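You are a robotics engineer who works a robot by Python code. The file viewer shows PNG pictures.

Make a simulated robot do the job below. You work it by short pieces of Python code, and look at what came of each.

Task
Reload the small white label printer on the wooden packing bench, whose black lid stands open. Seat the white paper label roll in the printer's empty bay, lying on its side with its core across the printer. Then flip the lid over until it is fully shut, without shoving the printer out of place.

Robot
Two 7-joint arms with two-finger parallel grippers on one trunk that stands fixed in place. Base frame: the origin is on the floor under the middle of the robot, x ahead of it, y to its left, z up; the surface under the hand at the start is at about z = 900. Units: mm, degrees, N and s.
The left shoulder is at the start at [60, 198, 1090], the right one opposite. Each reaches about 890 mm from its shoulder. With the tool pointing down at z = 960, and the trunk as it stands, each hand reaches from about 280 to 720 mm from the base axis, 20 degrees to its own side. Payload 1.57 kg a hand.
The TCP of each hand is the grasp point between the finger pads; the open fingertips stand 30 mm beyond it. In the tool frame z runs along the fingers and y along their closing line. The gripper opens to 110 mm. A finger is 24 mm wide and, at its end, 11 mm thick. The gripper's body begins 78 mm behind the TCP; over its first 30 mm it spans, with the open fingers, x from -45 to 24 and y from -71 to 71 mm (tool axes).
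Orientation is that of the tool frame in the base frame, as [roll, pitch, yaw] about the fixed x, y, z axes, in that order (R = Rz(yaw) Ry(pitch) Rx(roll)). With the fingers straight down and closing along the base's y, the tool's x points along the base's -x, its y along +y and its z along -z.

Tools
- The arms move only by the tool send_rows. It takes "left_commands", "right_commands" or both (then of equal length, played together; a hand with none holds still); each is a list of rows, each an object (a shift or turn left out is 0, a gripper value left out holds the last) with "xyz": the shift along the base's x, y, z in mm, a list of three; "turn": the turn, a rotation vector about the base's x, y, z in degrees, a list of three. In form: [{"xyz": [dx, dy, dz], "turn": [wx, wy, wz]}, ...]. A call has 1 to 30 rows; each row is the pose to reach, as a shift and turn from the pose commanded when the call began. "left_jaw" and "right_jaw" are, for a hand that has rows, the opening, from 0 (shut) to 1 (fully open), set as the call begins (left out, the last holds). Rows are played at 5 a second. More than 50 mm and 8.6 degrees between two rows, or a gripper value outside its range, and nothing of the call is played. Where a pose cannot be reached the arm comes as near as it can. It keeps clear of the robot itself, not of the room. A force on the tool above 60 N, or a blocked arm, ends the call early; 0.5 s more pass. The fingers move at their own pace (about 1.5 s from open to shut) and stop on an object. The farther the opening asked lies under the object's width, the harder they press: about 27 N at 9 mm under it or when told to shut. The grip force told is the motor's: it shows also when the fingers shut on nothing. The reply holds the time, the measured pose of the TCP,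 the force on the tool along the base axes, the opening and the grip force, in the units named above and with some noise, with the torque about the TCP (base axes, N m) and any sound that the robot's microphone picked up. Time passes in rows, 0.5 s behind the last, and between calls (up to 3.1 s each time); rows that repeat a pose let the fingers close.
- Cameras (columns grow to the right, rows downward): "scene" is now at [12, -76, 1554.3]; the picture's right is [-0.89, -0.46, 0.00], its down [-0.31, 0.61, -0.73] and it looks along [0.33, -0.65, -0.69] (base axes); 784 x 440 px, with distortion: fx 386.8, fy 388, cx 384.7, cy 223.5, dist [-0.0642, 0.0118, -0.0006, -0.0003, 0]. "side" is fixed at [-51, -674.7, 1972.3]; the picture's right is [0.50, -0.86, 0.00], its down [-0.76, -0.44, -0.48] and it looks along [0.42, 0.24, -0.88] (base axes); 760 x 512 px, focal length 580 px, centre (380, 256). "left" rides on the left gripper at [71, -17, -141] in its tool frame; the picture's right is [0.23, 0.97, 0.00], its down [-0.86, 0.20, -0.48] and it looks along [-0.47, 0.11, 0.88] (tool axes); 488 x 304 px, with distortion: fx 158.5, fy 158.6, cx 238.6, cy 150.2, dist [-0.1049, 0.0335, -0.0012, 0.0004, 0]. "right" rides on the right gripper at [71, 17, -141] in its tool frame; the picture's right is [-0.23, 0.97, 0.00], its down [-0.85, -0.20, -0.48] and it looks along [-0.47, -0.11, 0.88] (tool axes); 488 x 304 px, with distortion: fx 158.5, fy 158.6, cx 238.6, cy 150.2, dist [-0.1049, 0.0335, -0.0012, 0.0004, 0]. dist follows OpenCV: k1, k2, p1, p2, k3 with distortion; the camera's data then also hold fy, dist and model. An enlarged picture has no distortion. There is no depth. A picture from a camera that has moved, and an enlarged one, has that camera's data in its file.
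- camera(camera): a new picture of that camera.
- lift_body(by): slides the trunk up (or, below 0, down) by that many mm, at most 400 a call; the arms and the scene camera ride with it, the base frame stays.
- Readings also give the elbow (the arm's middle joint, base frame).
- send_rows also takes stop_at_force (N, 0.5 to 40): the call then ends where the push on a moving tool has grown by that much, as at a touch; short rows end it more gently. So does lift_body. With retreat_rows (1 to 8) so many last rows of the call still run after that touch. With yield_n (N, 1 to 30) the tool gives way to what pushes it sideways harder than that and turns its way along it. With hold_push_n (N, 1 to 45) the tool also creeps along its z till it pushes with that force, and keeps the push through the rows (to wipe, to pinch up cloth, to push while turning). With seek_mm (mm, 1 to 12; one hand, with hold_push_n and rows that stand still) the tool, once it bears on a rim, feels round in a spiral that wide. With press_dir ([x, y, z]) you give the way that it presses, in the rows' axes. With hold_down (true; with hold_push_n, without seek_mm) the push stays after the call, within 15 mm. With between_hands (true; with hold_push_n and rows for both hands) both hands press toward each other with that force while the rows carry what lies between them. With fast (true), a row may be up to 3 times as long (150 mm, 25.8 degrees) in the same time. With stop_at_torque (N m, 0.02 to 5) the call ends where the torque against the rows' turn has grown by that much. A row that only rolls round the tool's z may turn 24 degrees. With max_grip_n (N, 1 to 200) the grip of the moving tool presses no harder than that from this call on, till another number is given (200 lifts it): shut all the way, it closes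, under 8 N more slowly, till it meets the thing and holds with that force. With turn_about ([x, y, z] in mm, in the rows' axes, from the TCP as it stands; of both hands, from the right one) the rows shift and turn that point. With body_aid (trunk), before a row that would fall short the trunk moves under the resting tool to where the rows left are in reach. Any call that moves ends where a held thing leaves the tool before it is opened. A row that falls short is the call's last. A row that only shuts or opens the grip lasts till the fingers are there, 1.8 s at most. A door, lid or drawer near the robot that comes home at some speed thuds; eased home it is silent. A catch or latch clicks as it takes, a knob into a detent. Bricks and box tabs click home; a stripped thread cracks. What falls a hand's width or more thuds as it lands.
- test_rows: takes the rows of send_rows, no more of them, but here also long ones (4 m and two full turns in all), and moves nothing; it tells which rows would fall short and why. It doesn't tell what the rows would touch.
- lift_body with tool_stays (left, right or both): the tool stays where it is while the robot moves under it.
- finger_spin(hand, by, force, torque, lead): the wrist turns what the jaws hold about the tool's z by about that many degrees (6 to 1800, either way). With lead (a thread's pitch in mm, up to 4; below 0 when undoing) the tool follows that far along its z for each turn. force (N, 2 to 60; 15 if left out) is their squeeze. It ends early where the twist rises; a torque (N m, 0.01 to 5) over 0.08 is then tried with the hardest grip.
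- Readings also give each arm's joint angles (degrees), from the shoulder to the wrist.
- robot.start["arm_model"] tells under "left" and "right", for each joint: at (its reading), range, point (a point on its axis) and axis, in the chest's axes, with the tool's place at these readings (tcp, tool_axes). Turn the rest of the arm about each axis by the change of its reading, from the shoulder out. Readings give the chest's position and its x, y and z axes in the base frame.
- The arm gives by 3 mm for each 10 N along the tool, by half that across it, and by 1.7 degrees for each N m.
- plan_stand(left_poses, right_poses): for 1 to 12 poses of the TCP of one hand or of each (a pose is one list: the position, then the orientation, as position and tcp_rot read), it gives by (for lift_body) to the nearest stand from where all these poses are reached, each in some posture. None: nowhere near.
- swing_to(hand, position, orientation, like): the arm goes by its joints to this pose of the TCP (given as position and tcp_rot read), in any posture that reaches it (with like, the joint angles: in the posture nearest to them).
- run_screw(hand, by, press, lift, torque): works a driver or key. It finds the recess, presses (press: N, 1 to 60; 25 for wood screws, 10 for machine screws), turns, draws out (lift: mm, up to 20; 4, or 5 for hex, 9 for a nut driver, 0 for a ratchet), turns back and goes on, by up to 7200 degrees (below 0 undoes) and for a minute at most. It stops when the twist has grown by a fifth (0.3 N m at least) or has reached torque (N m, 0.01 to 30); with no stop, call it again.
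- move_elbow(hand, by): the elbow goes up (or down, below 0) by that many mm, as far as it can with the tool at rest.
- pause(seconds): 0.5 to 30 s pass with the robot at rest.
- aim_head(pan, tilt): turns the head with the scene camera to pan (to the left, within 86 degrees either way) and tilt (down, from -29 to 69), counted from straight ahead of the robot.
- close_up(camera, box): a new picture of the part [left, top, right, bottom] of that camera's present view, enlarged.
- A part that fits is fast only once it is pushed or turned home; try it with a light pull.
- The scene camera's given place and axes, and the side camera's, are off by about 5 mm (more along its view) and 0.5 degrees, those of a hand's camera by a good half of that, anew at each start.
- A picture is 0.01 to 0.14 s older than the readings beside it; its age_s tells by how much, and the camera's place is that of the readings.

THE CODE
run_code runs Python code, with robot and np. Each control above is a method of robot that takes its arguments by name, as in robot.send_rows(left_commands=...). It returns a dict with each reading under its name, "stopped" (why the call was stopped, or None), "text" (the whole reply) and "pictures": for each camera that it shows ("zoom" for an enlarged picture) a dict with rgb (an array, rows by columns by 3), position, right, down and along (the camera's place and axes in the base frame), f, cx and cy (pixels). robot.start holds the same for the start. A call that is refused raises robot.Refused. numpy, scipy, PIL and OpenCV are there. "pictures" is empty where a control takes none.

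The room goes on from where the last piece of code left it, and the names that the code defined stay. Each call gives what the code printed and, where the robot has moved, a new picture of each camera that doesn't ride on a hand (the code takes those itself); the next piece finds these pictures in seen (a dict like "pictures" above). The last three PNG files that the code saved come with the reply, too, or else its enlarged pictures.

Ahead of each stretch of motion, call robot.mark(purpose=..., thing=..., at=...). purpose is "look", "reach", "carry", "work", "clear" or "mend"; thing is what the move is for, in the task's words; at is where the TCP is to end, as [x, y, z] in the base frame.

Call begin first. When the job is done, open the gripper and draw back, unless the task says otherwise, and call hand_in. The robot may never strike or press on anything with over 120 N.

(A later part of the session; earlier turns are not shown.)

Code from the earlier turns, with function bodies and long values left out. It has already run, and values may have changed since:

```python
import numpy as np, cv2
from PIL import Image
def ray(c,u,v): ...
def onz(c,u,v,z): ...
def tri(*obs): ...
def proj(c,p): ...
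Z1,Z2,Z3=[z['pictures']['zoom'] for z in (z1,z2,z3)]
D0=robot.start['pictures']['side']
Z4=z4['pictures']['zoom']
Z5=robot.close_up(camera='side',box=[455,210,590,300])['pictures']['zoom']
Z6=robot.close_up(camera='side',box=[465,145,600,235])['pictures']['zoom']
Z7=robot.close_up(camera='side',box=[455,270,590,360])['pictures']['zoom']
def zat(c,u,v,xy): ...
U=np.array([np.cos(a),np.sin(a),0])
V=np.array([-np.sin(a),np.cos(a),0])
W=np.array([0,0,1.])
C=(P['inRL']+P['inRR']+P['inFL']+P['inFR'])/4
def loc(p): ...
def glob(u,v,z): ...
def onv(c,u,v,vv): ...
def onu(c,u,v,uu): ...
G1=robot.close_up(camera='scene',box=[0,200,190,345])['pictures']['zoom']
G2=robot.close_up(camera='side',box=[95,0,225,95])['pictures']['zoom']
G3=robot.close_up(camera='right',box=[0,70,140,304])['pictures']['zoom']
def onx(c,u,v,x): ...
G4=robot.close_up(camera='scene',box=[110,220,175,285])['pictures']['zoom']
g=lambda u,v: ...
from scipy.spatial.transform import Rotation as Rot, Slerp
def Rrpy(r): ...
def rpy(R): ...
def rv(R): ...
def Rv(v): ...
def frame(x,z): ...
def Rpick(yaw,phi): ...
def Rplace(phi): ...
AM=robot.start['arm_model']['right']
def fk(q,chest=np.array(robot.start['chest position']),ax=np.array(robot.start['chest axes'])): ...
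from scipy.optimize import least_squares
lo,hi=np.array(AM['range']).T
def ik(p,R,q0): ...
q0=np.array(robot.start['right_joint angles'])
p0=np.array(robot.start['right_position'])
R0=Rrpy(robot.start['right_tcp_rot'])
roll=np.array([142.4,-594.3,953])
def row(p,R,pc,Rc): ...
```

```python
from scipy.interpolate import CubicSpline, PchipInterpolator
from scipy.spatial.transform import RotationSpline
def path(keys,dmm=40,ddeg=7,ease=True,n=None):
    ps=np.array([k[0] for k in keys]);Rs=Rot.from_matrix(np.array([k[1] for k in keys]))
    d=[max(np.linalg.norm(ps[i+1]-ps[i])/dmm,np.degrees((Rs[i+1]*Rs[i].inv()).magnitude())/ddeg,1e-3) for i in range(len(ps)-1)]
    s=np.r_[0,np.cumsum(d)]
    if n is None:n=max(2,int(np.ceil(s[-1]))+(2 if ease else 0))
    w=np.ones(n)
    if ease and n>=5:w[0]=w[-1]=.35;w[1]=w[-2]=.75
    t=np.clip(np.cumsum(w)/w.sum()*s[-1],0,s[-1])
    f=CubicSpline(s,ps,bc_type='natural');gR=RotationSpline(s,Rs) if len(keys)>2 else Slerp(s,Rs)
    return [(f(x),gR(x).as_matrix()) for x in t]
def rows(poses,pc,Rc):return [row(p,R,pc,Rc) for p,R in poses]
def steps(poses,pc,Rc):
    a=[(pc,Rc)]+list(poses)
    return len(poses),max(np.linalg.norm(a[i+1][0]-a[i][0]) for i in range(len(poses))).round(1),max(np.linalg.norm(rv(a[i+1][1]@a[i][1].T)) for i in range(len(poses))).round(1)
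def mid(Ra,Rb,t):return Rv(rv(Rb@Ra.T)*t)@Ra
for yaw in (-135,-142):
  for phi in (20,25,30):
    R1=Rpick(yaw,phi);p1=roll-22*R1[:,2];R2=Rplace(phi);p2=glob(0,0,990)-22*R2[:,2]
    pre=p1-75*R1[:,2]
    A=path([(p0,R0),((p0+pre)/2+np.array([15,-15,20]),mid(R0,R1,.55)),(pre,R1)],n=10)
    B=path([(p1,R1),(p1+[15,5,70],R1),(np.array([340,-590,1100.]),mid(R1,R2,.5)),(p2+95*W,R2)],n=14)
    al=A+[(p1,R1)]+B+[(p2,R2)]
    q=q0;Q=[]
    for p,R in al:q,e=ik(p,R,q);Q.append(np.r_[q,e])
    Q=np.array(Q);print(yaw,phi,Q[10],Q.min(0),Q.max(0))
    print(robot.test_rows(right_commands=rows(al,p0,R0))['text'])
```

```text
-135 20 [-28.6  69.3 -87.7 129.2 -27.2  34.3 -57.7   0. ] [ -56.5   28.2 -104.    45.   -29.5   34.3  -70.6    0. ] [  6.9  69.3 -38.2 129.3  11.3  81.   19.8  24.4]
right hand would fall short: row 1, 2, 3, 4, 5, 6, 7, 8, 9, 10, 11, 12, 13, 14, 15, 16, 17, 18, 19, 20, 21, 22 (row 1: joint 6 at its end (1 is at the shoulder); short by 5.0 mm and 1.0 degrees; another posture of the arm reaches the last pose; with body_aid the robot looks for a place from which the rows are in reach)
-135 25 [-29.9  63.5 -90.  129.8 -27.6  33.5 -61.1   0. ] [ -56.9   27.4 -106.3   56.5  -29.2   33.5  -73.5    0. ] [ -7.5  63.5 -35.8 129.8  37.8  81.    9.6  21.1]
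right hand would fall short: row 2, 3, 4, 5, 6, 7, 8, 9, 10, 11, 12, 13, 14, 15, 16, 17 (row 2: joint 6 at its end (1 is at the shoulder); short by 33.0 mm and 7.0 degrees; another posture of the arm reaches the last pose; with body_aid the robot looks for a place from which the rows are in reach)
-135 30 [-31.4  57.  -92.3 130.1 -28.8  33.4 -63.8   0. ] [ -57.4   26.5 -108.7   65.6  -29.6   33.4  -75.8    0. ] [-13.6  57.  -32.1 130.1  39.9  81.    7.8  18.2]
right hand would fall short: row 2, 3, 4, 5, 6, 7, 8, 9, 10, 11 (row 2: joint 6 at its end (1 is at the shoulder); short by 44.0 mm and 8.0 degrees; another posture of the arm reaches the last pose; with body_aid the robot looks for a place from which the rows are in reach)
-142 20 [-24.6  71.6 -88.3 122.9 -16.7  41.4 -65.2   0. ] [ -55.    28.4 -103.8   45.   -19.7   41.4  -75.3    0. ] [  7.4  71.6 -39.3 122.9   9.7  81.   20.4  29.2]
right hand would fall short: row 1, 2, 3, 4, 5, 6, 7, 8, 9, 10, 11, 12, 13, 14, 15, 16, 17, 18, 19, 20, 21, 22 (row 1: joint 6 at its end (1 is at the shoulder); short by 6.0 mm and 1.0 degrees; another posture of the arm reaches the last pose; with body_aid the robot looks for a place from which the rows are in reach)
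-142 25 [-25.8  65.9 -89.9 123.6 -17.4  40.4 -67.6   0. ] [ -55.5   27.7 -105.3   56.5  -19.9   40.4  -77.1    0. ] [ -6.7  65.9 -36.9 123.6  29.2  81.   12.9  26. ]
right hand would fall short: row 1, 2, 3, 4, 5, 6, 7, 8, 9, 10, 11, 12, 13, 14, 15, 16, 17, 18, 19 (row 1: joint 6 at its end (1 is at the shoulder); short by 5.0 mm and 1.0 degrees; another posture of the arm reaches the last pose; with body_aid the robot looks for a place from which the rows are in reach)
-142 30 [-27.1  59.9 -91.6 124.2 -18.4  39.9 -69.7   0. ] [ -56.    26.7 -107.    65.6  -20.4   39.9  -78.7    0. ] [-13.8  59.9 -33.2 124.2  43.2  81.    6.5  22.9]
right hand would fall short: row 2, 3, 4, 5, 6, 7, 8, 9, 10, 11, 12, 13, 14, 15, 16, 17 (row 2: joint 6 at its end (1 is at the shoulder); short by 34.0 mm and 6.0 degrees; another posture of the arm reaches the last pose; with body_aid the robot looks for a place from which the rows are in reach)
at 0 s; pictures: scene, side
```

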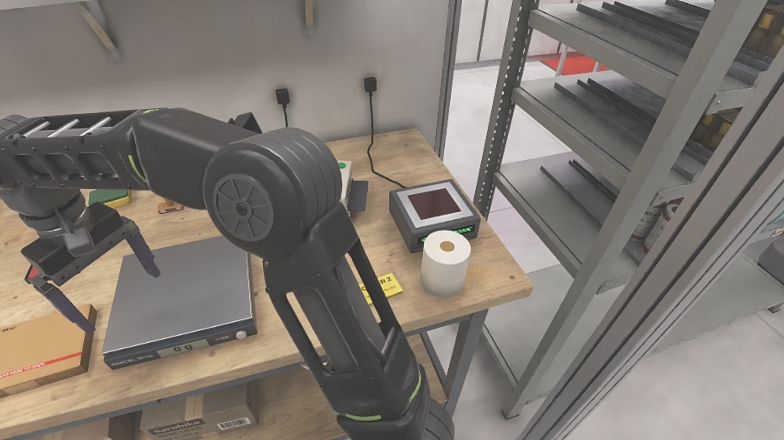

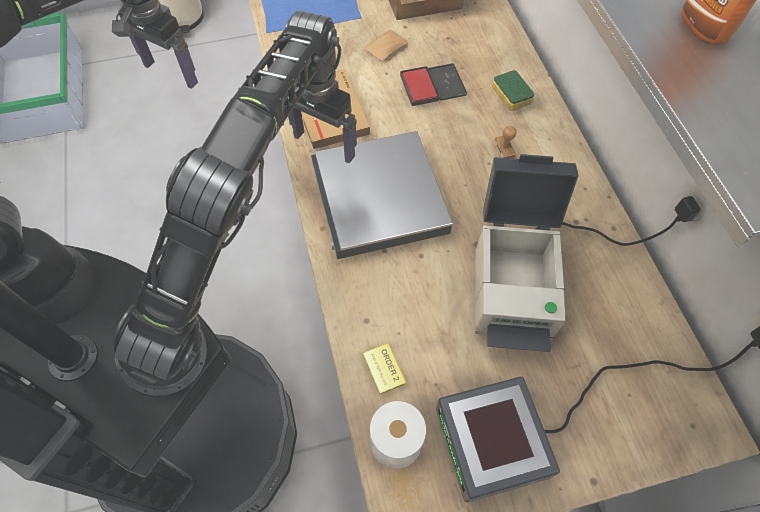

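```python
def ease(n):
    w=np.ones(n);w[0]=w[-1]=.35;w[1]=w[-2]=.75
    return np.cumsum(w)/w.sum()
def jpath(qa,qb,Pa,Pb,n):
    fa,fb=fk(qa),fk(qb);out=[]
    for t in ease(n):
        p,R,_=fk(qa+(qb-qa)*t)
        out.append((p+(1-t)*(Pa[0]-fa[0])+t*(Pb[0]-fb[0]),Rv((1-t)*rv(Pa[1]@fa[1].T)+t*rv(Pb[1]@fb[1].T))@R))
    return out
for yaw in (-128,-135):
  for phi in (25,30):
    R1=Rpick(yaw,phi);p1=roll-22*R1[:,2];R2=Rplace(phi);p2=glob(0,0,990)-22*R2[:,2]
    pre=p1-70*R1[:,2]
    qa,e=ik(pre,R1,q0);qb,e2=ik(p1+60*W,R1,qa);qc,e3=ik(p2+90*W,R2,qb)
    print(yaw,phi,qa,fk(qa)[2][3],qb,qc,np.round([e,e2,e3],1))
    A=jpath(q0,qa,(p0,R0),(pre,R1),16)
    B=jpath(qb,qc,(p1+60*W,R1),(p2+90*W,R2),11)
    print(np.array([p for p,R in A[1::2]]).round().tolist());print(np.array([loc(p+22*R[:,2]) for p,R in B]).round().tolist())
    print(robot.test_rows(right_commands=rows(A+[(p1,R1),(p1+60*W,R1)]+B+[(p2,R2)],p0,R0))['text'])
```

```text
-128 25 [-14.    9.3 -43.9 135.6 -76.8  81.  -26.3] [ 139.9 -307.4 1368.9] [ 34.4  -2.2  -3.9 135.7 -86.4  81.  -34.7] [ 33.9  26.3   8.   57.5 -37.4  67.6  41. ] [0.1 0.8 0.1]
[[531.0, -237.0, 1065.0], [491.0, -305.0, 1038.0], [443.0, -368.0, 1019.0], [391.0, -422.0, 1008.0], [335.0, -466.0, 1001.0], [278.0, -499.0, 997.0], [223.0, -521.0, 994.0], [194.0, -529.0, 992.0]]
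[[-333.0, 202.0, 1013.0], [-313.0, 183.0, 1013.0], [-283.0, 157.0, 1013.0], [-248.0, 132.0, 1014.0], [-211.0, 108.0, 1016.0], [-171.0, 84.0, 1021.0], [-129.0, 62.0, 1029.0], [-87.0, 40.0, 1041.0], [-44.0, 20.0, 1057.0], [-14.0, 6.0, 1072.0], [0.0, -0.0, 1080.0]]
every row is in reach
-128 30 [-21.2   2.5 -51.1 135.5 -76.8  81.  -31. ] [ 104.1 -316.5 1373.1] [  0.3  -7.1 -37.2 134.8 -85.2  81.  -39.3] [ 11.3  23.5 -25.3  66.4 -25.4  56.1  38.8] [0.3 0.1 0. ]
[[531.0, -238.0, 1070.0], [491.0, -309.0, 1050.0], [444.0, -373.0, 1037.0], [391.0, -428.0, 1028.0], [334.0, -472.0, 1021.0], [277.0, -504.0, 1014.0], [221.0, -525.0, 1005.0], [191.0, -532.0, 999.0]]
[[-336.0, 205.0, 1014.0], [-321.0, 190.0, 1014.0], [-295.0, 169.0, 1016.0], [-265.0, 146.0, 1018.0], [-229.0, 121.0, 1021.0], [-190.0, 96.0, 1026.0], [-147.0, 71.0, 1034.0], [-101.0, 47.0, 1044.0], [-53.0, 23.0, 1059.0], [-17.0, 7.0, 1073.0], [0.0, -0.0, 1080.0]]
every row is in reach
-135 25 [-11.2  14.7 -43.7 128.  -69.6  81.  -28.6] [ 166.7 -302.9 1361.6] [-24.5   4.7 -64.4 129.6 -78.6  81.  -34.9] [  5.7  30.4 -41.3  57.5  -7.1  62.7  27.9] [0.  0.1 0.1]
[[533.0, -236.0, 1065.0], [496.0, -302.0, 1035.0], [452.0, -364.0, 1014.0], [401.0, -418.0, 1001.0], [346.0, -463.0, 994.0], [290.0, -499.0, 991.0], [232.0, -525.0, 991.0], [201.0, -535.0, 992.0]]
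[[-337.0, 206.0, 1015.0], [-323.0, 194.0, 1017.0], [-300.0, 175.0, 1020.0], [-270.0, 153.0, 1022.0], [-234.0, 129.0, 1025.0], [-194.0, 103.0, 1029.0], [-150.0, 76.0, 1036.0], [-103.0, 50.0, 1046.0], [-54.0, 25.0, 1060.0], [-17.0, 8.0, 1073.0], [0.0, -0.0, 1080.0]]
every row is in reach
-135 30 [-11.5   8.1 -43.8 128.4 -69.9  81.  -32.2] [ 133.4 -312.2 1368.8] [ 26.3  -1.6 -12.9 129.2 -78.2  81.  -38.7] [ 24.5  22.1  -5.5  66.4 -36.   58.6  43.8] [0.1 0.7 0. ]
[[533.0, -237.0, 1068.0], [497.0, -306.0, 1045.0], [452.0, -369.0, 1028.0], [401.0, -423.0, 1017.0], [346.0, -469.0, 1009.0], [288.0, -504.0, 1005.0], [230.0, -529.0, 1001.0], [199.0, -538.0, 999.0]]
[[-333.0, 203.0, 1012.0], [-312.0, 185.0, 1010.0], [-281.0, 161.0, 1008.0], [-247.0, 136.0, 1008.0], [-210.0, 111.0, 1011.0], [-171.0, 87.0, 1017.0], [-130.0, 64.0, 1026.0], [-88.0, 42.0, 1039.0], [-46.0, 21.0, 1056.0], [-14.0, 6.0, 1072.0], [0.0, -0.0, 1080.0]]
every row is in reach
at 0 s; pictures: scene, side
```

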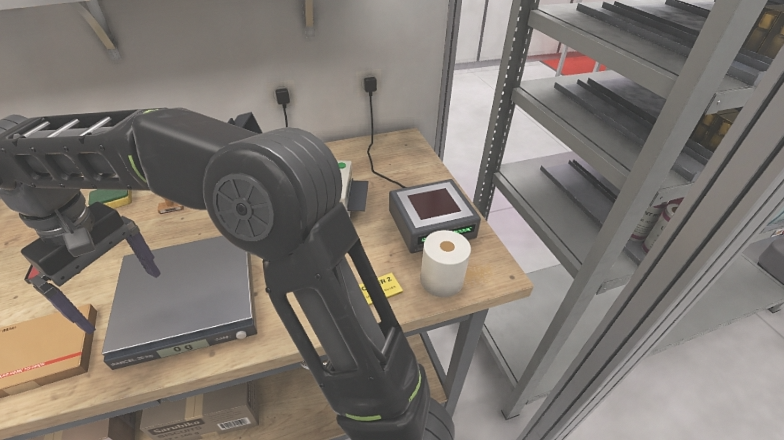

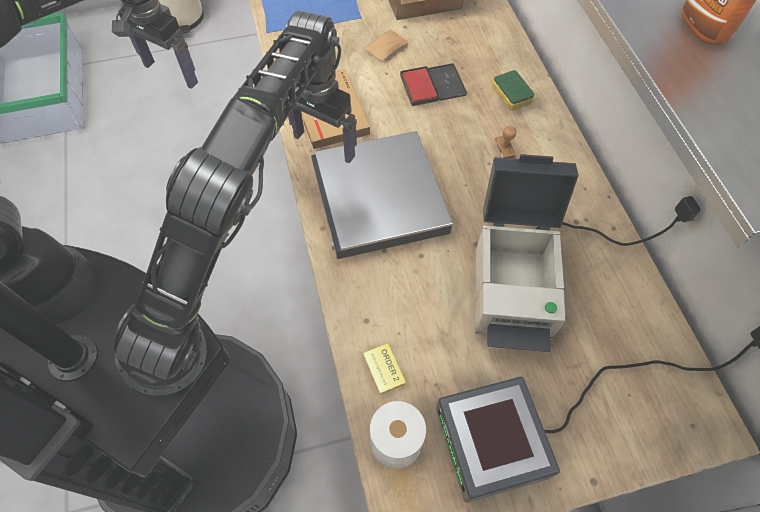

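```python
def boxpts(x,y,z,st=8):
    a=[np.linspace(l,h,max(2,int((h-l)/st)+1)) for l,h in (x,y,z)]
    return np.array(np.meshgrid(*a)).reshape(3,-1).T
def hand(gap):
    g2=gap/2;L=[]
    for s in (1,-1):
        L+=[boxpts((-12,12),(g2,g2+11),(-2,30),3)*[1,s,1],boxpts((-12,12),(g2,g2+16),(-100,-2),4)*[1,s,1]]
    return np.vstack(L),np.vstack([boxpts((-45,24),(-62,62),(-125,-78)),boxpts((-42,42),(-42,42),(-200,-125)),boxpts((55,92),(0,36),(-175,-130)),boxpts((-50,50),(-50,50),(-295,-200))])
def dbox(p,l,h):
    d=np.maximum(np.array(l)-p,p-np.array(h));return (np.linalg.norm(np.maximum(d,0),axis=1)+np.minimum(d.max(1),0)).min()
def locs(p):return np.c_[(p-C)@U,(p-C)@V,p[:,2]]
sc=[onz(D0,*uv,955) for uv in ((336,250),(452,224),(314,152))]
sn=[onz(D0,*uv,972) for uv in ((437,398),(523,377),(468,498))]
def dobb(p,c):
    a,b=c[1]-c[0],c[2]-c[0];la,lb=np.linalg.norm(a),np.linalg.norm(b)
    return dbox(np.c_[(p-c[0])@a/la,(p-c[0])@b/lb,p[:,2]],(0,0,900),(la,lb,c[0][2]))
def clear(poses,gap,extra=None):
    H=np.vstack(hand(gap)+(() if extra is None else (extra,)));o=[]
    for p,R in poses:
        w=H@R.T+p;l=locs(w)
        a=np.radians(105);r=np.array([-np.cos(a),0,np.sin(a)]);n=np.array([np.sin(a),0,np.cos(a)]);d=l-[70,0,1010]
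        o.append([dobb(w,sc),dobb(w,sn),dbox(l,(-122,-75,900),(66,75,1012)),dbox(l,(-168,-58,900),(-120,58,975)),dbox(np.c_[d@r,d[:,1],d@n],(0,-75,0),(150,75,37)),w[:,2].min()-901])
    return dict(zip(('scale','scanner','printer','tray','lid','table'),np.array(o).min(0).round().tolist()))
phi=25;R1=Rpick(-135,phi);p1=roll-22*R1[:,2];pre=p1-70*R1[:,2]
qa,e=ik(pre,R1,np.array([-25,35,-70,128,-55,60,-35.]));print(qa,e)
A=jpath(q0,qa,(p0,R0),(pre,R1),15)
A=[(p+W*10*np.sin(np.pi*t)**2,R) for (p,R),t in zip(A,ease(15))]
cl=clear(A+[(p1,R1)],110);print(steps(A,p0,R0),cl)
t=robot.test_rows(right_commands=rows(A+[(p1,R1)],p0,R0))['text'];print(t)
cur=[p0,R0]
def go(poses,**kw):
    global last
    last=robot.send_rows(right_commands=rows(poses,*cur),**kw)
    if last['stopped'] is None:cur[:]=poses[-1]
    else:cur[:]=[np.array(last['right_position']),Rrpy(last['right_tcp_rot'])]
    print('\n'.join(l for l in last['text'].split('\n') if not l.startswith('left')))
    return last
if 'every row' in t and min(cl.values())>8:
    robot.mark(purpose='reach',thing='white paper label roll',at=p1.tolist())
    go(A,right_jaw=1.0)
    H1=robot.camera(camera='right')['pictures']['right'];Image.fromarray(H1['rgb']).resize((1464,912),Image.BICUBIC).save('h1.png')
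```

```text
[-36.2  31.4 -74.7 128.  -56.8  65.1 -36.9] 0.008054274407576209
(15, np.float64(42.5), np.float64(6.6)) {'scale': -18.0, 'scanner': 13.0, 'printer': 92.0, 'tray': 105.0, 'lid': 143.0, 'table': 23.0}
every row is in reach
at 0 s; pictures: scene, side
```

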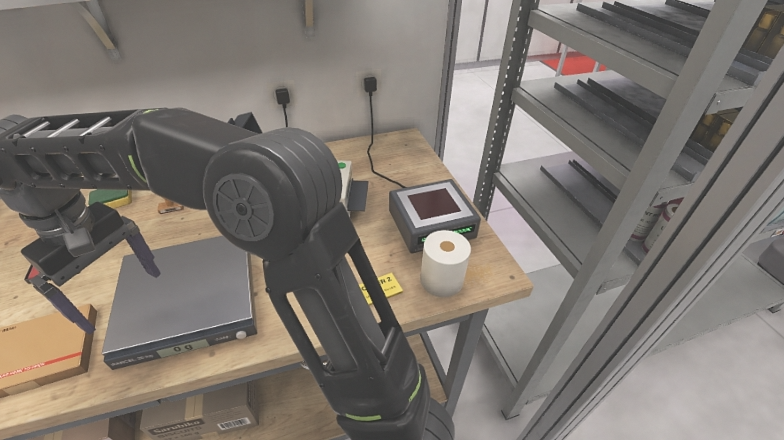

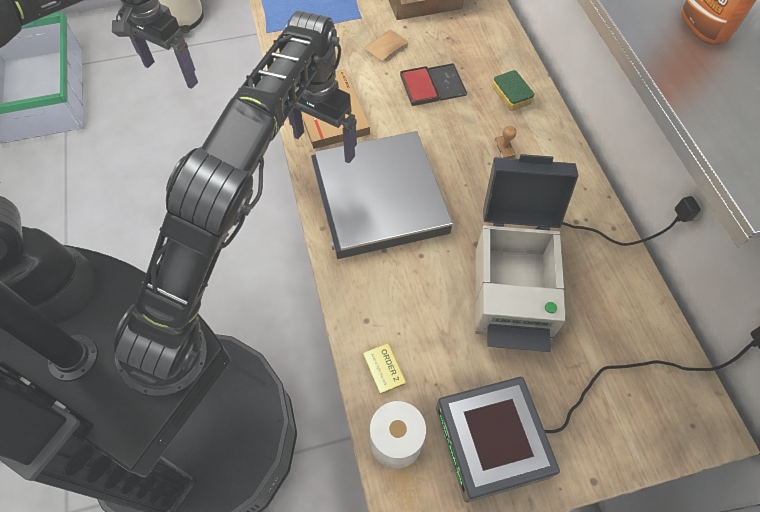

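```python
qa,e=ik(pre,R1,q0)
A=jpath(q0,qa,(p0,R0),(pre,R1),15)
A=[(p+W*10*np.sin(np.pi*t)**2,R) for (p,R),t in zip(A,ease(15))]
cl=clear(A+[(p1,R1)],110);print(steps(A,p0,R0),cl)
t=robot.test_rows(right_commands=rows(A+[(p1,R1)],p0,R0))['text'];print(t)
if 'every row' in t and min(cl.values())>8 and cl['scale']>20:
    robot.mark(purpose='reach',thing='white paper label roll',at=p1.tolist())
    go(A,right_jaw=1.0)
    H1=robot.camera(camera='right')['pictures']['right'];Image.fromarray(H1['rgb']).resize((1464,912),Image.BICUBIC).save('h1.png')
```

```text
(15, np.float64(43.4), np.float64(6.4)) {'scale': 13.0, 'scanner': 13.0, 'printer': 93.0, 'tray': 106.0, 'lid': 147.0, 'table': 38.0}
every row is in reach
at 0 s; pictures: scene, side
```

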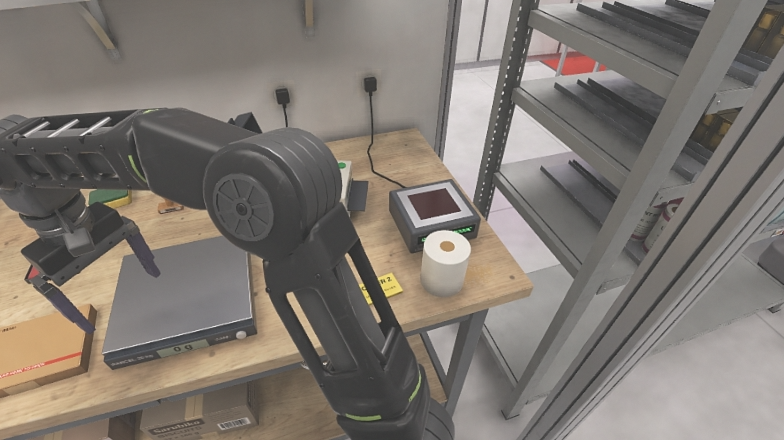

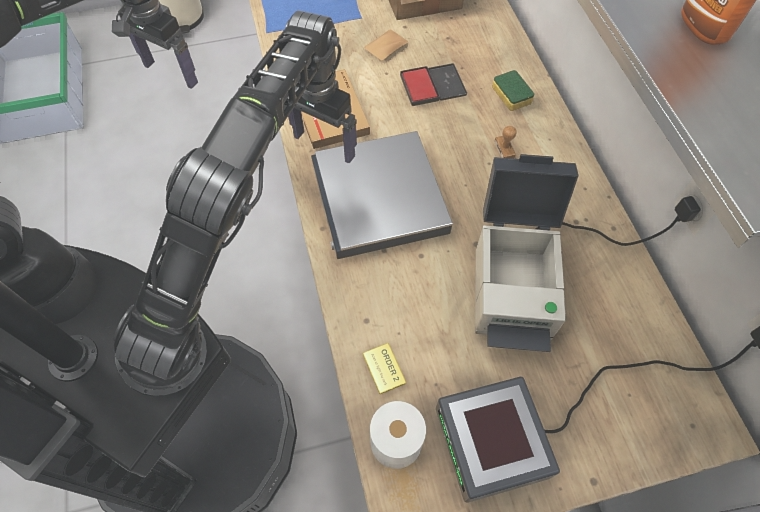

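```python
A=jpath(q0,qa,(p0,R0),(pre,R1),15)
A=[(p+W*27*np.sin(np.pi*t)**2,R) for (p,R),t in zip(A,ease(15))]
cl=clear(A+[(p1,R1)],110);print(steps(A,p0,R0),cl)
t=robot.test_rows(right_commands=rows(A+[(p1,R1)],p0,R0))['text'];print(t)
if 'every row' in t and min(cl.values())>8 and cl['scale']>20:
    robot.mark(purpose='reach',thing='white paper label roll',at=p1.tolist())
    go(A,right_jaw=1.0)
    H1=robot.camera(camera='right')['pictures']['right'];Image.fromarray(H1['rgb']).resize((1464,912),Image.BICUBIC).save('h1.png')
```

```text
(15, np.float64(42.5), np.float64(6.4)) {'scale': 28.0, 'scanner': 13.0, 'printer': 93.0, 'tray': 107.0, 'lid': 148.0, 'table': 38.0}
every row is in reach
time_s: 4.2
right_position: [200.7, -535.3, 993.1]
right_tcp_rot: [-179.9, -64.9, -135.1]
right_ft_force: [-0.5, 0.1, -0.4]
right_torque: [-0.01, -0.02, -0.01]
right_finger_gap: 109.9
right_grip_force: 0.1
right_joint angles: [-35.0, 28.2, -72.7, 128.4, -59.3, 67.3, -35.2]
right_elbow: [207.1, -237.3, 1360.5]
right joints allow a turn about the tool's z of: [300.0, -140.0]
trunk travel left (down, up): [-538.0, 52.0]
chest position: [0.9, -0.7, 1089.4]
chest axes: [[1.0, 0.0, -0.0015], [0.0, 1.0, 0.0004], [0.0015, -0.0004, 1.0]]
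head pan, tilt: [-62.8, 43.2]
at 4 s; pictures: scene, side, h1.png
```

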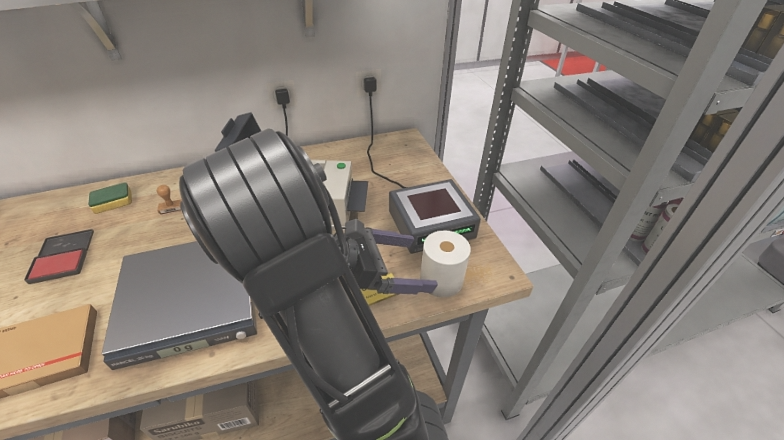

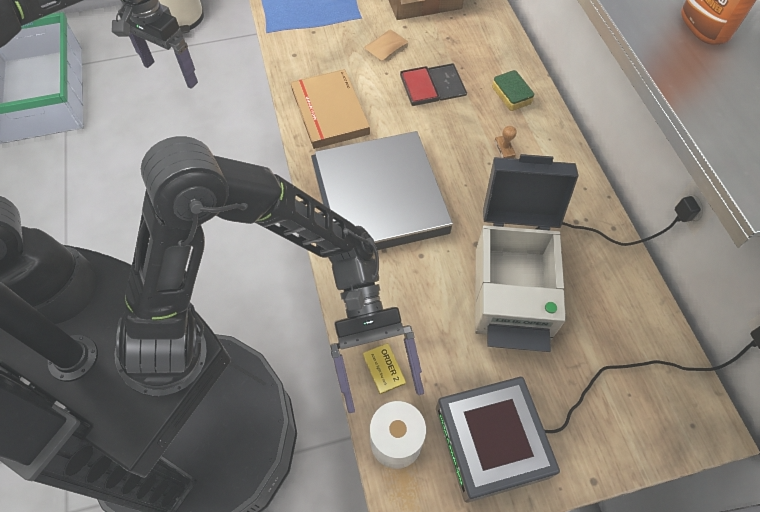

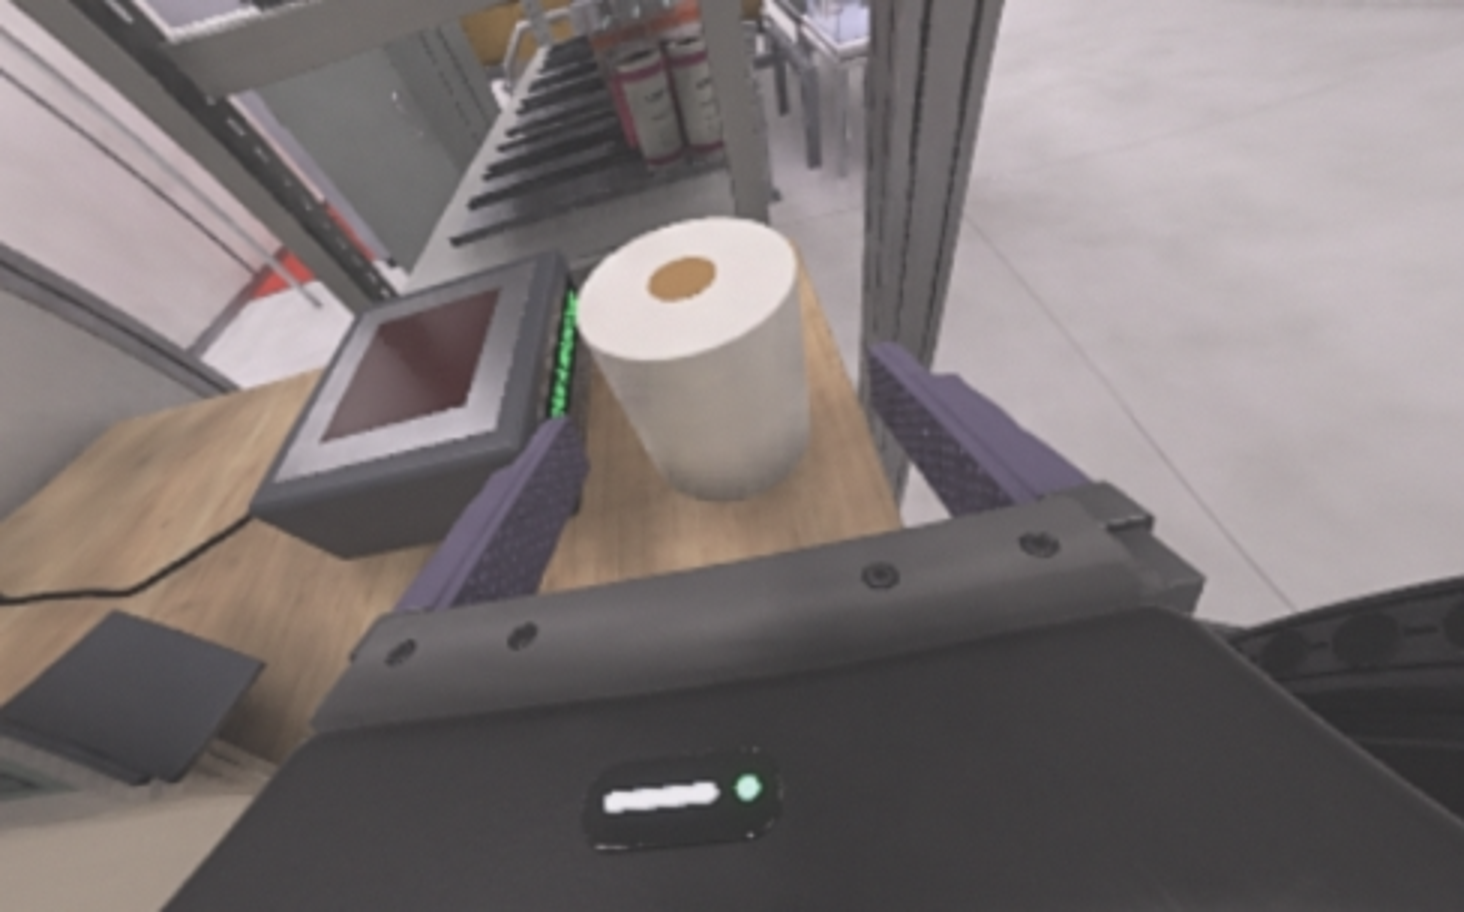

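```python
def zoom(cam,box):return robot.close_up(camera=cam,box=box)['pictures']['zoom']
def draw(c,pts,name,sc=1,col=(255,0,0)):
    im=cv2.resize(np.ascontiguousarray(c['rgb']),None,fx=sc,fy=sc,interpolation=cv2.INTER_CUBIC)
    for p in pts:
        u,v=(proj(c,p)+.5)*sc-.5
        if abs(u)<1e4 and abs(v)<1e4:cv2.circle(im,(int(round(u)),int(round(v))),2,col,-1)
    Image.fromarray(im).save(name)
def meas():return np.array(last['right_position']),Rrpy(last['right_tcp_rot'])
pm,Rm=meas()
tips=[pm+Rm@np.array([x,y,30]) for x in (12,-12) for y in (55,-55)]
K1=zoom('side',[325,360,445,470]);K2=zoom('scene',[365,220,485,305]);K3=zoom('right',[160,60,330,175])
for n,K in (('k1',K1),('k2',K2),('k3',K3)):
    draw(K,tips+[[142.4,-594.3,1005]],n+'.png',2);print([(proj(K,p)+.5)*2-.5 for p in tips])
```

```text
[array([500.8, 477.1]), array([1083.8,  323.7]), array([491.9, 452.8]), array([1061.4,  303.3])]
[array([856.4, 600.1]), array([638.2, 180.9]), array([794.2, 689.2]), array([585.3, 268.2])]
[array([693.7, 302.8]), array([208.8, 410.7]), array([703. , 404.1]), array([245.3, 499.7])]
at 4 s; pictures: k1.png, k2.png, k3.png
```

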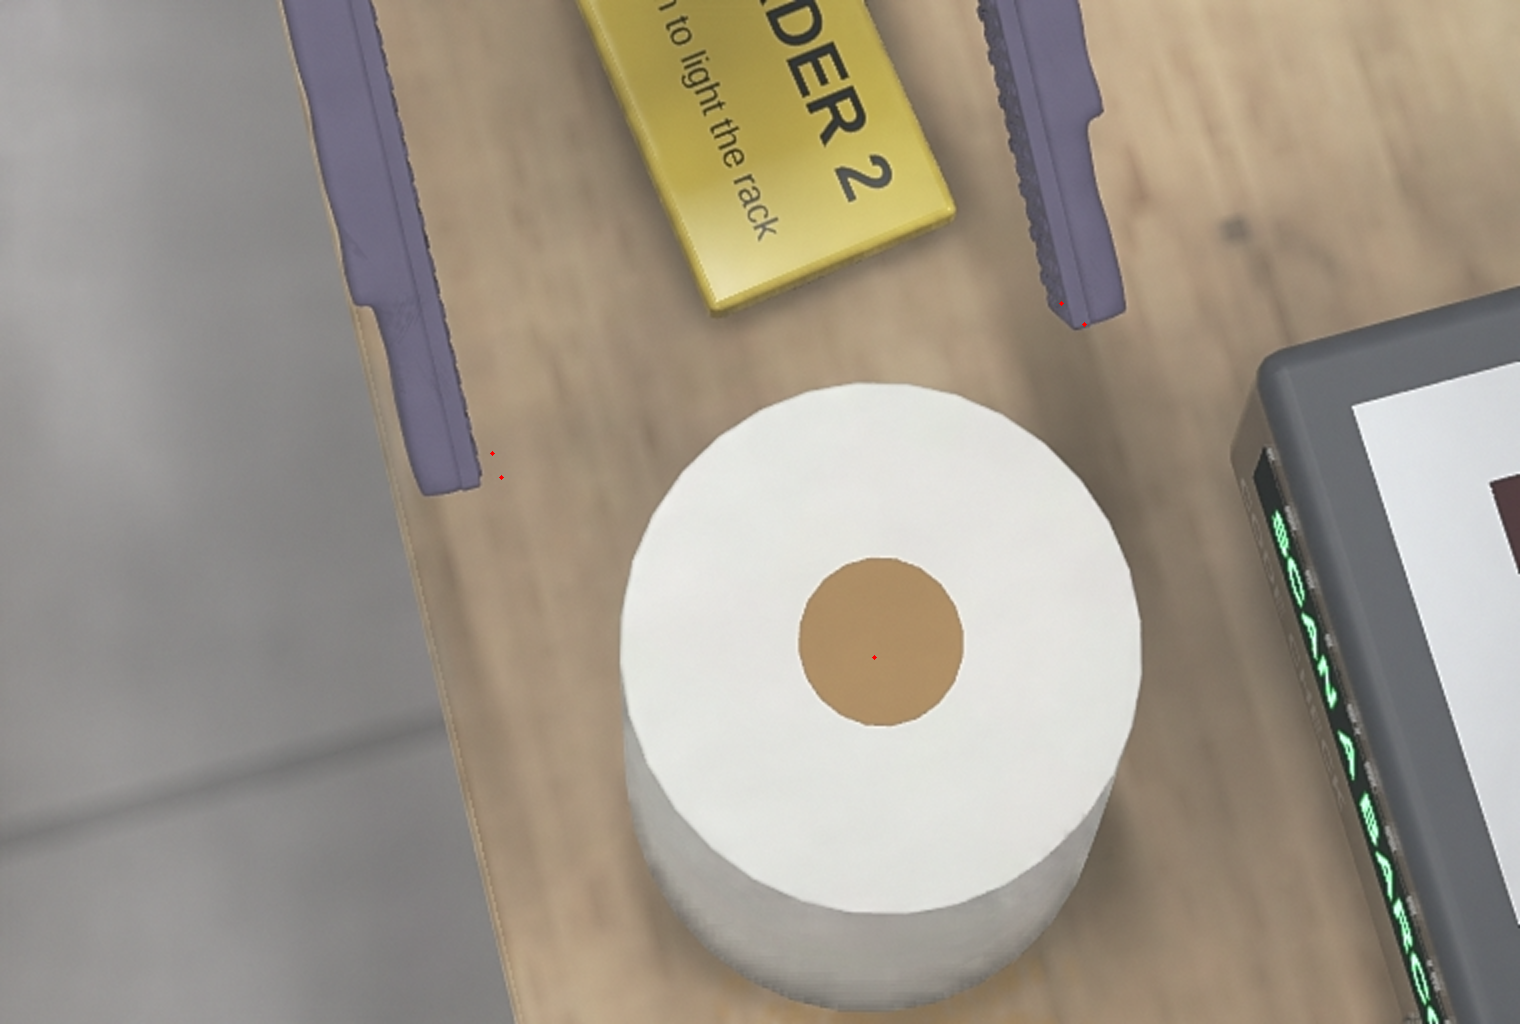

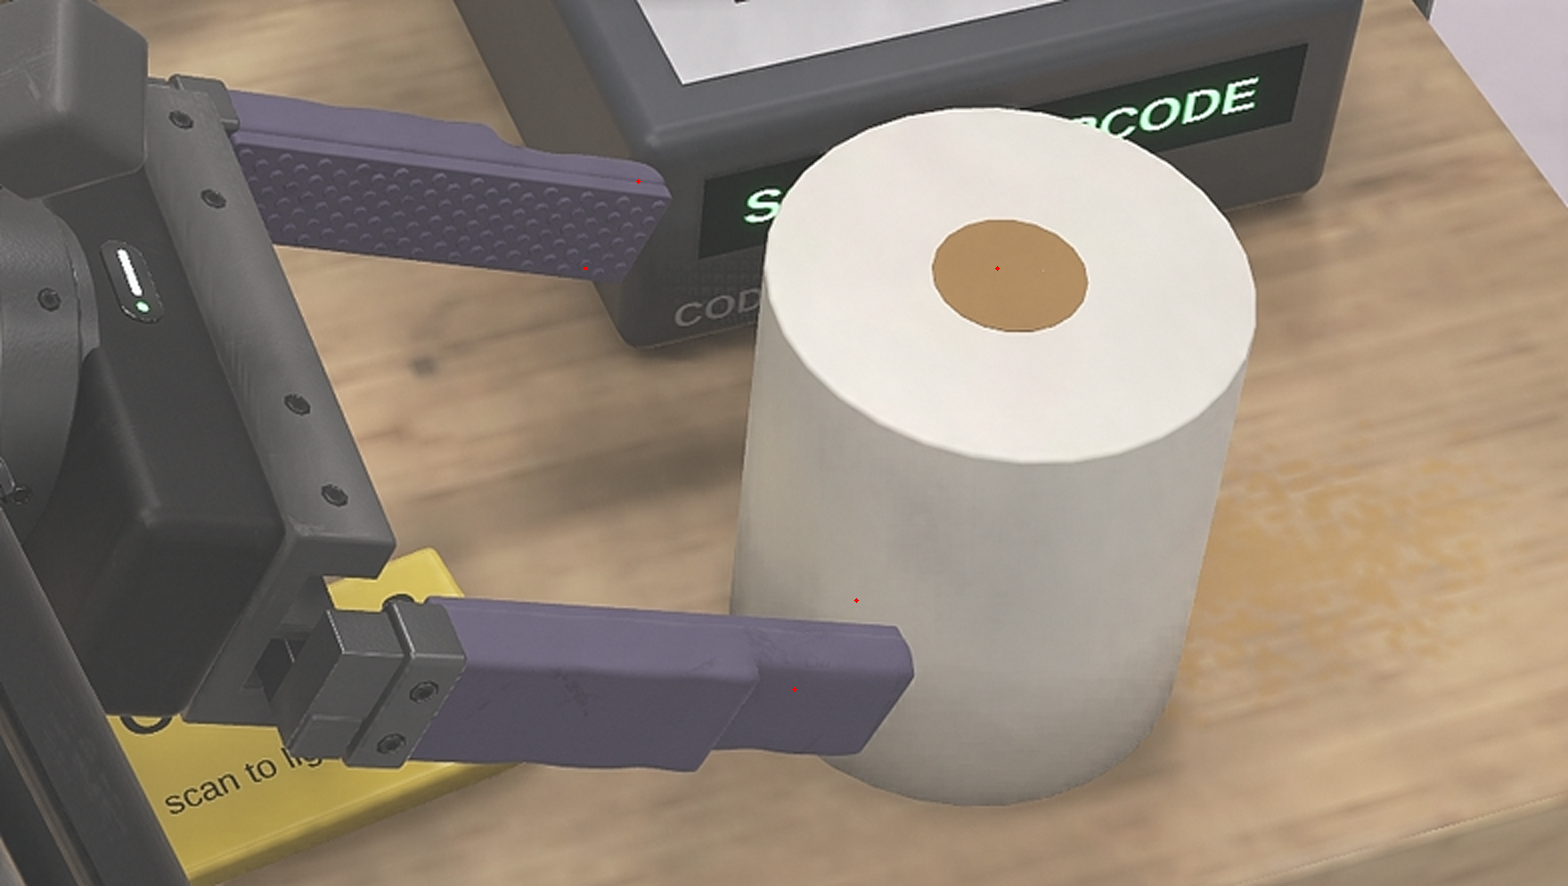

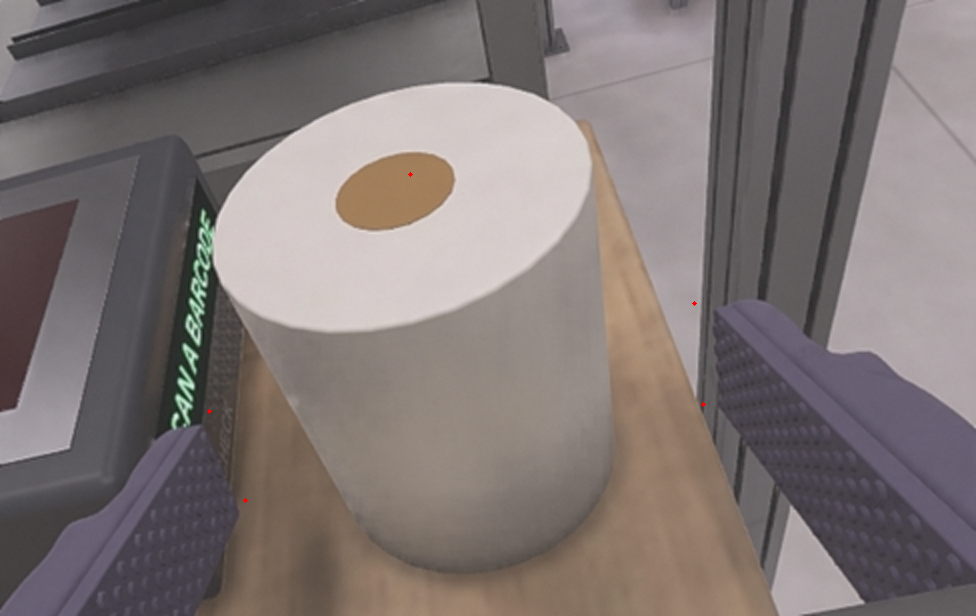

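```python
def s_(c,u,v,sc=1):return (c,(u+.5)/sc-.5,(v+.5)/sc-.5)
OB=[]
def add(name,kind,c,u,v,sc=1,sig=1.5):OB.append((name,kind)+s_(c,u,v,sc)+(sig,))
TP={'t++':(pm,Rm,1,1),'t+-':(pm,Rm,1,-1),'t-+':(pm,Rm,-1,1),'t--':(pm,Rm,-1,-1),'s+-':(p0,R0,1,-1)}
pl,Rl=np.array(robot.start['left_position']),Rrpy(robot.start['left_tcp_rot'])
TP['l++']=(pl,Rl,1,1);TP['l-+']=(pl,Rl,-1,1)
add('l++','side',G2,315,367,1,3);add('l-+','side',G2,353,334,1,3)
add('s+-','scene',G4,491,390,1,4)
for n,uv in {'t++':(481,486),'t+-':(1075,329),'core':(881,641),'wFL':(1352,406),'gFL':(1489,481),'knot':(1234,231)}.items():add(n,'side',K1,*uv,2)
for n,uv in {'t++':(895,627),'t+-':(671,197),'t--':(621,281),'core':(1010,275),'wFL':(683,85),'dR':(1308,43),'knot':(421,365)}.items():add(n,'scene',K2,*uv,2)
for n,uv in {'t++':(715,309),'t+-':(200,427),'t-+':(718,409),'t--':(239,512),'core':(395.5,190),'wFL':(71,448),'gFL':(16,409),'dR':(196,178),'wFR':(139,156),'gFR':(79,200)}.items():add(n,'hand',K3,*uv,2)
for n,uv in {'gFL':(282,110),'wFR':(477,92),'gFR':(432,77)}.items():add(n,'scene',Z3,*uv)
for n,uv in {'button':(311,155),'trayR':(430,226),'trayL':(414,357)}.items():add(n,'scene',Z4,*uv)
for n,uv in {'button':(542,211),'trayR':(539,461),'trayL':(184,431),'frontL':(157,250),'frontR':(624,286)}.items():add(n,'side',Z7,*uv,1,2)
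add('trayL','hand',H1,263,662,3,1);add('trayR','hand',H1,116,611,3,1)
for nm,o1,o2 in (('fL',(Z5,158,411),(328,232)),('fR',(Z5,613,447),(250,412)),('rearL',(Z5,160,91),(669,423)),('lidlowL',(Z6,105,436),(672,437)),('lidupL',(Z6,167,143),(355,775)),('lidtopL',(Z6,162,72),(528,782)),('lidupR',(Z6,638,178),(250,895)),('lidbackL',(Z6,102,368),(765,466))):
    add(nm,'side',*o1,1,2);add(nm,'hand',G3,*o2,3,1.2)
for n,uv in {'button':(113,331),'frontL':(95,102),'frontR':(51,322)}.items():add(n,'hand',G3,*uv,3,1.5)
def corr(c,e):
    B=np.column_stack([c['right'],c['down'],c['along']]);B2=B@Rv(e[3:]);d=dict(c)
    d['position']=np.array(c['position'])+B@e[:3];d['right'],d['down'],d['along']=B2.T;return d
def ba():
    global E,PT
    names=sorted({o[0] for o in OB}-set(TP))
    x0=np.r_[np.zeros(18),12,57,30,np.concatenate([tri(*[o[2:5] for o in OB if o[0]==n])[0] for n in names])]
    def un(x):return dict(side=x[:6],scene=x[6:12],hand=x[12:18]),{**{n:x[21+3*i:24+3*i] for i,n in enumerate(names)},**{n:p+R@np.array([a*x[18],b*x[19],x[20]]) for n,(p,R,a,b) in TP.items()}}
    def f(x):
        E,PT=un(x)
        r=[(proj(corr(c,E[k]),PT[n])-[u,v])/s for n,k,c,u,v,s in OB]
        return np.r_[np.concatenate(r),x[:18]/np.array([3,3,6,.3,.3,.3]*2+[2,2,3,.2,.2,.2]),(x[18:21]-[12,56.5,30])/[.5,1,.5]]
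    r=least_squares(f,x0,loss='soft_l1');E,PT=un(r.x)
    print({k:np.round(v,2).tolist() for k,v in E.items()},r.x[18:21],'rms',np.sqrt(np.mean(r.fun**2)).round(2),'max',np.abs(r.fun).max().round(1))
    for n in names:print(n,PT[n],loc(PT[n]))
ba()
k1=corr(K1,E['side']);zt=PT['core'][2]
print('dia',np.linalg.norm(onz(*s_(k1,621,645,2),zt)-onz(*s_(k1,1142,645,2),zt)),np.linalg.norm(onz(*s_(k1,881,382,2),zt)-onz(*s_(k1,881,913,2),zt)))
for z in (898,902,906):
    print(z,np.linalg.norm((onz(*s_(corr(K2,E['scene']),985,806,2),z)-PT['core'])[:2]),np.linalg.norm((onz(*s_(corr(K3,E['hand']),470,572,2),z)-PT['core'])[:2]))
```

```text
{'side': [-0.09, -0.27, 2.29, 0.04, 0.14, -0.06], 'scene': [-3.17, -0.67, 3.64, 0.17, -0.28, -0.28], 'hand': [-0.87, -2.63, 6.1, 0.03, -0.02, 0.13]} [11.5 56.  29.9] rms 0.42 max 2.0
button [ 475.3 -729.2 1009. ] [ -96.9  -51.  1009. ]
core [ 148.  -595.3 1004.7] [-337.4  208.2 1004.7]
dR [ 127.  -735.2  957.3] [-415.4   90.2  957.3]
fL [ 460.5 -601.1 1004.3] [ -56.4   71.4 1004.3]
fR [ 523.5 -735.7 1004.3] [ -55.9  -77.2 1004.3]
frontL [ 403.2 -628.  1004. ] [-119.7   71.2 1004. ]
frontR [ 466.6 -761.9 1004.5] [-118.6  -76.9 1004.5]
gFL [ 236.8 -675.2  971.3] [-290.5   98.3  971.3]
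gFR [ 166.4 -746.   971.7] [-384.1   63.8  971.7]
knot [ 276.7 -608.5  900.5] [-226.3  142.1  900.5]
lidbackL [ 609.5 -531.3  999.8] [108.2  72.  999.8]
lidlowL [ 578.1 -545.7 1009.2] [  73.6   72.2 1009.2]
lidtopL [ 640.3 -516.7 1123.6] [ 142.2   72.2 1123.6]
lidupL [ 608.2 -531.7 1132.4] [ 106.8   72.1 1132.4]
lidupR [ 670.9 -666.8 1132.6] [ 106.8  -76.8 1132.6]
rearL [ 573.  -548.4 1004.6] [  67.8   71.9 1004.6]
trayL [ 372.2 -660.7  955.4] [-161.6   54.5  955.4]
trayR [ 421.3 -765.1  955.2] [-161.   -60.8  955.2]
wFL [ 236.3 -647.1  970.9] [-279.1  124.1  970.9]
wFR [ 137.7 -747.2  970.5] [-410.7   74.8  970.5]
dia 91.42419797934069 91.38086205683355
898 43.521464765151435 43.58731849342301
902 46.40271726187602 45.84386371529265
906 49.29911911338034 48.11678078383046
at 4 s; pictures: none, as the robot has not moved
```

```python
roll=np.array([147.8,-595.3,952.8]);p1=roll-21.5*R1[:,2]
robot.mark(purpose='reach',thing='white paper label roll',at=p1.tolist())
pc=cur[0].copy()
r=go([(pc+(p1-pc)*t,R1) for t in (.15,.42,.7,.9,1)])
if r['stopped'] is None:
    r=go([(p1,R1)],right_jaw=0.0)
L1=zoom('side',[335,375,455,485]);L2=zoom('scene',[385,220,505,305]);L3=zoom('right',[140,40,350,200])
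```

```text
time_s: 5.7
right_position: [160.7, -582.1, 962.2]
right_tcp_rot: [-180.0, -64.9, -135.1]
right_ft_force: [0.5, -0.2, 0.8]
right_torque: [-0.02, 0.0, 0.01]
right_finger_gap: 109.9
right_grip_force: 0.0
right_joint angles: [-23.2, 31.9, -72.6, 129.1, -65.5, 56.0, -32.4]
right_elbow: [231.9, -249.4, 1343.1]
right joints allow a turn about the tool's z of: [300.0, -140.0]
trunk travel left (down, up): [-538.0, 52.0]
chest position: [0.9, -0.9, 1089.4]
chest axes: [[1.0, 0.0, -0.0016], [0.0, 1.0, 0.0005], [0.0016, -0.0005, 1.0]]
head pan, tilt: [-62.8, 43.2]
time_s: 7.0
right_position: [160.9, -582.1, 962.5]
right_tcp_rot: [-179.9, -65.1, -134.9]
right_ft_force: [0.8, -0.6, 4.2]
right_mean force: [0.22, -0.09, 1.48]
right_torque: [0.1, -0.23, 0.01]
right_finger_gap: 91.3
right_grip_force: 26.0
right_joint angles: [-23.1, 32.1, -72.4, 129.1, -65.6, 56.0, -32.3]
right_elbow: [232.4, -252.8, 1346.5]
right joints allow a turn about the tool's z of: [300.0, -140.0]
trunk travel left (down, up): [-538.0, 52.0]
chest position: [0.9, -0.7, 1089.5]
chest axes: [[1.0, 0.0, -0.0015], [0.0, 1.0, 0.0003], [0.0015, -0.0003, 1.0]]
head pan, tilt: [-62.8, 43.2]
at 7 s; pictures: scene, side, 046_zoom.png, 047_zoom.png, 048_zoom.png
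```

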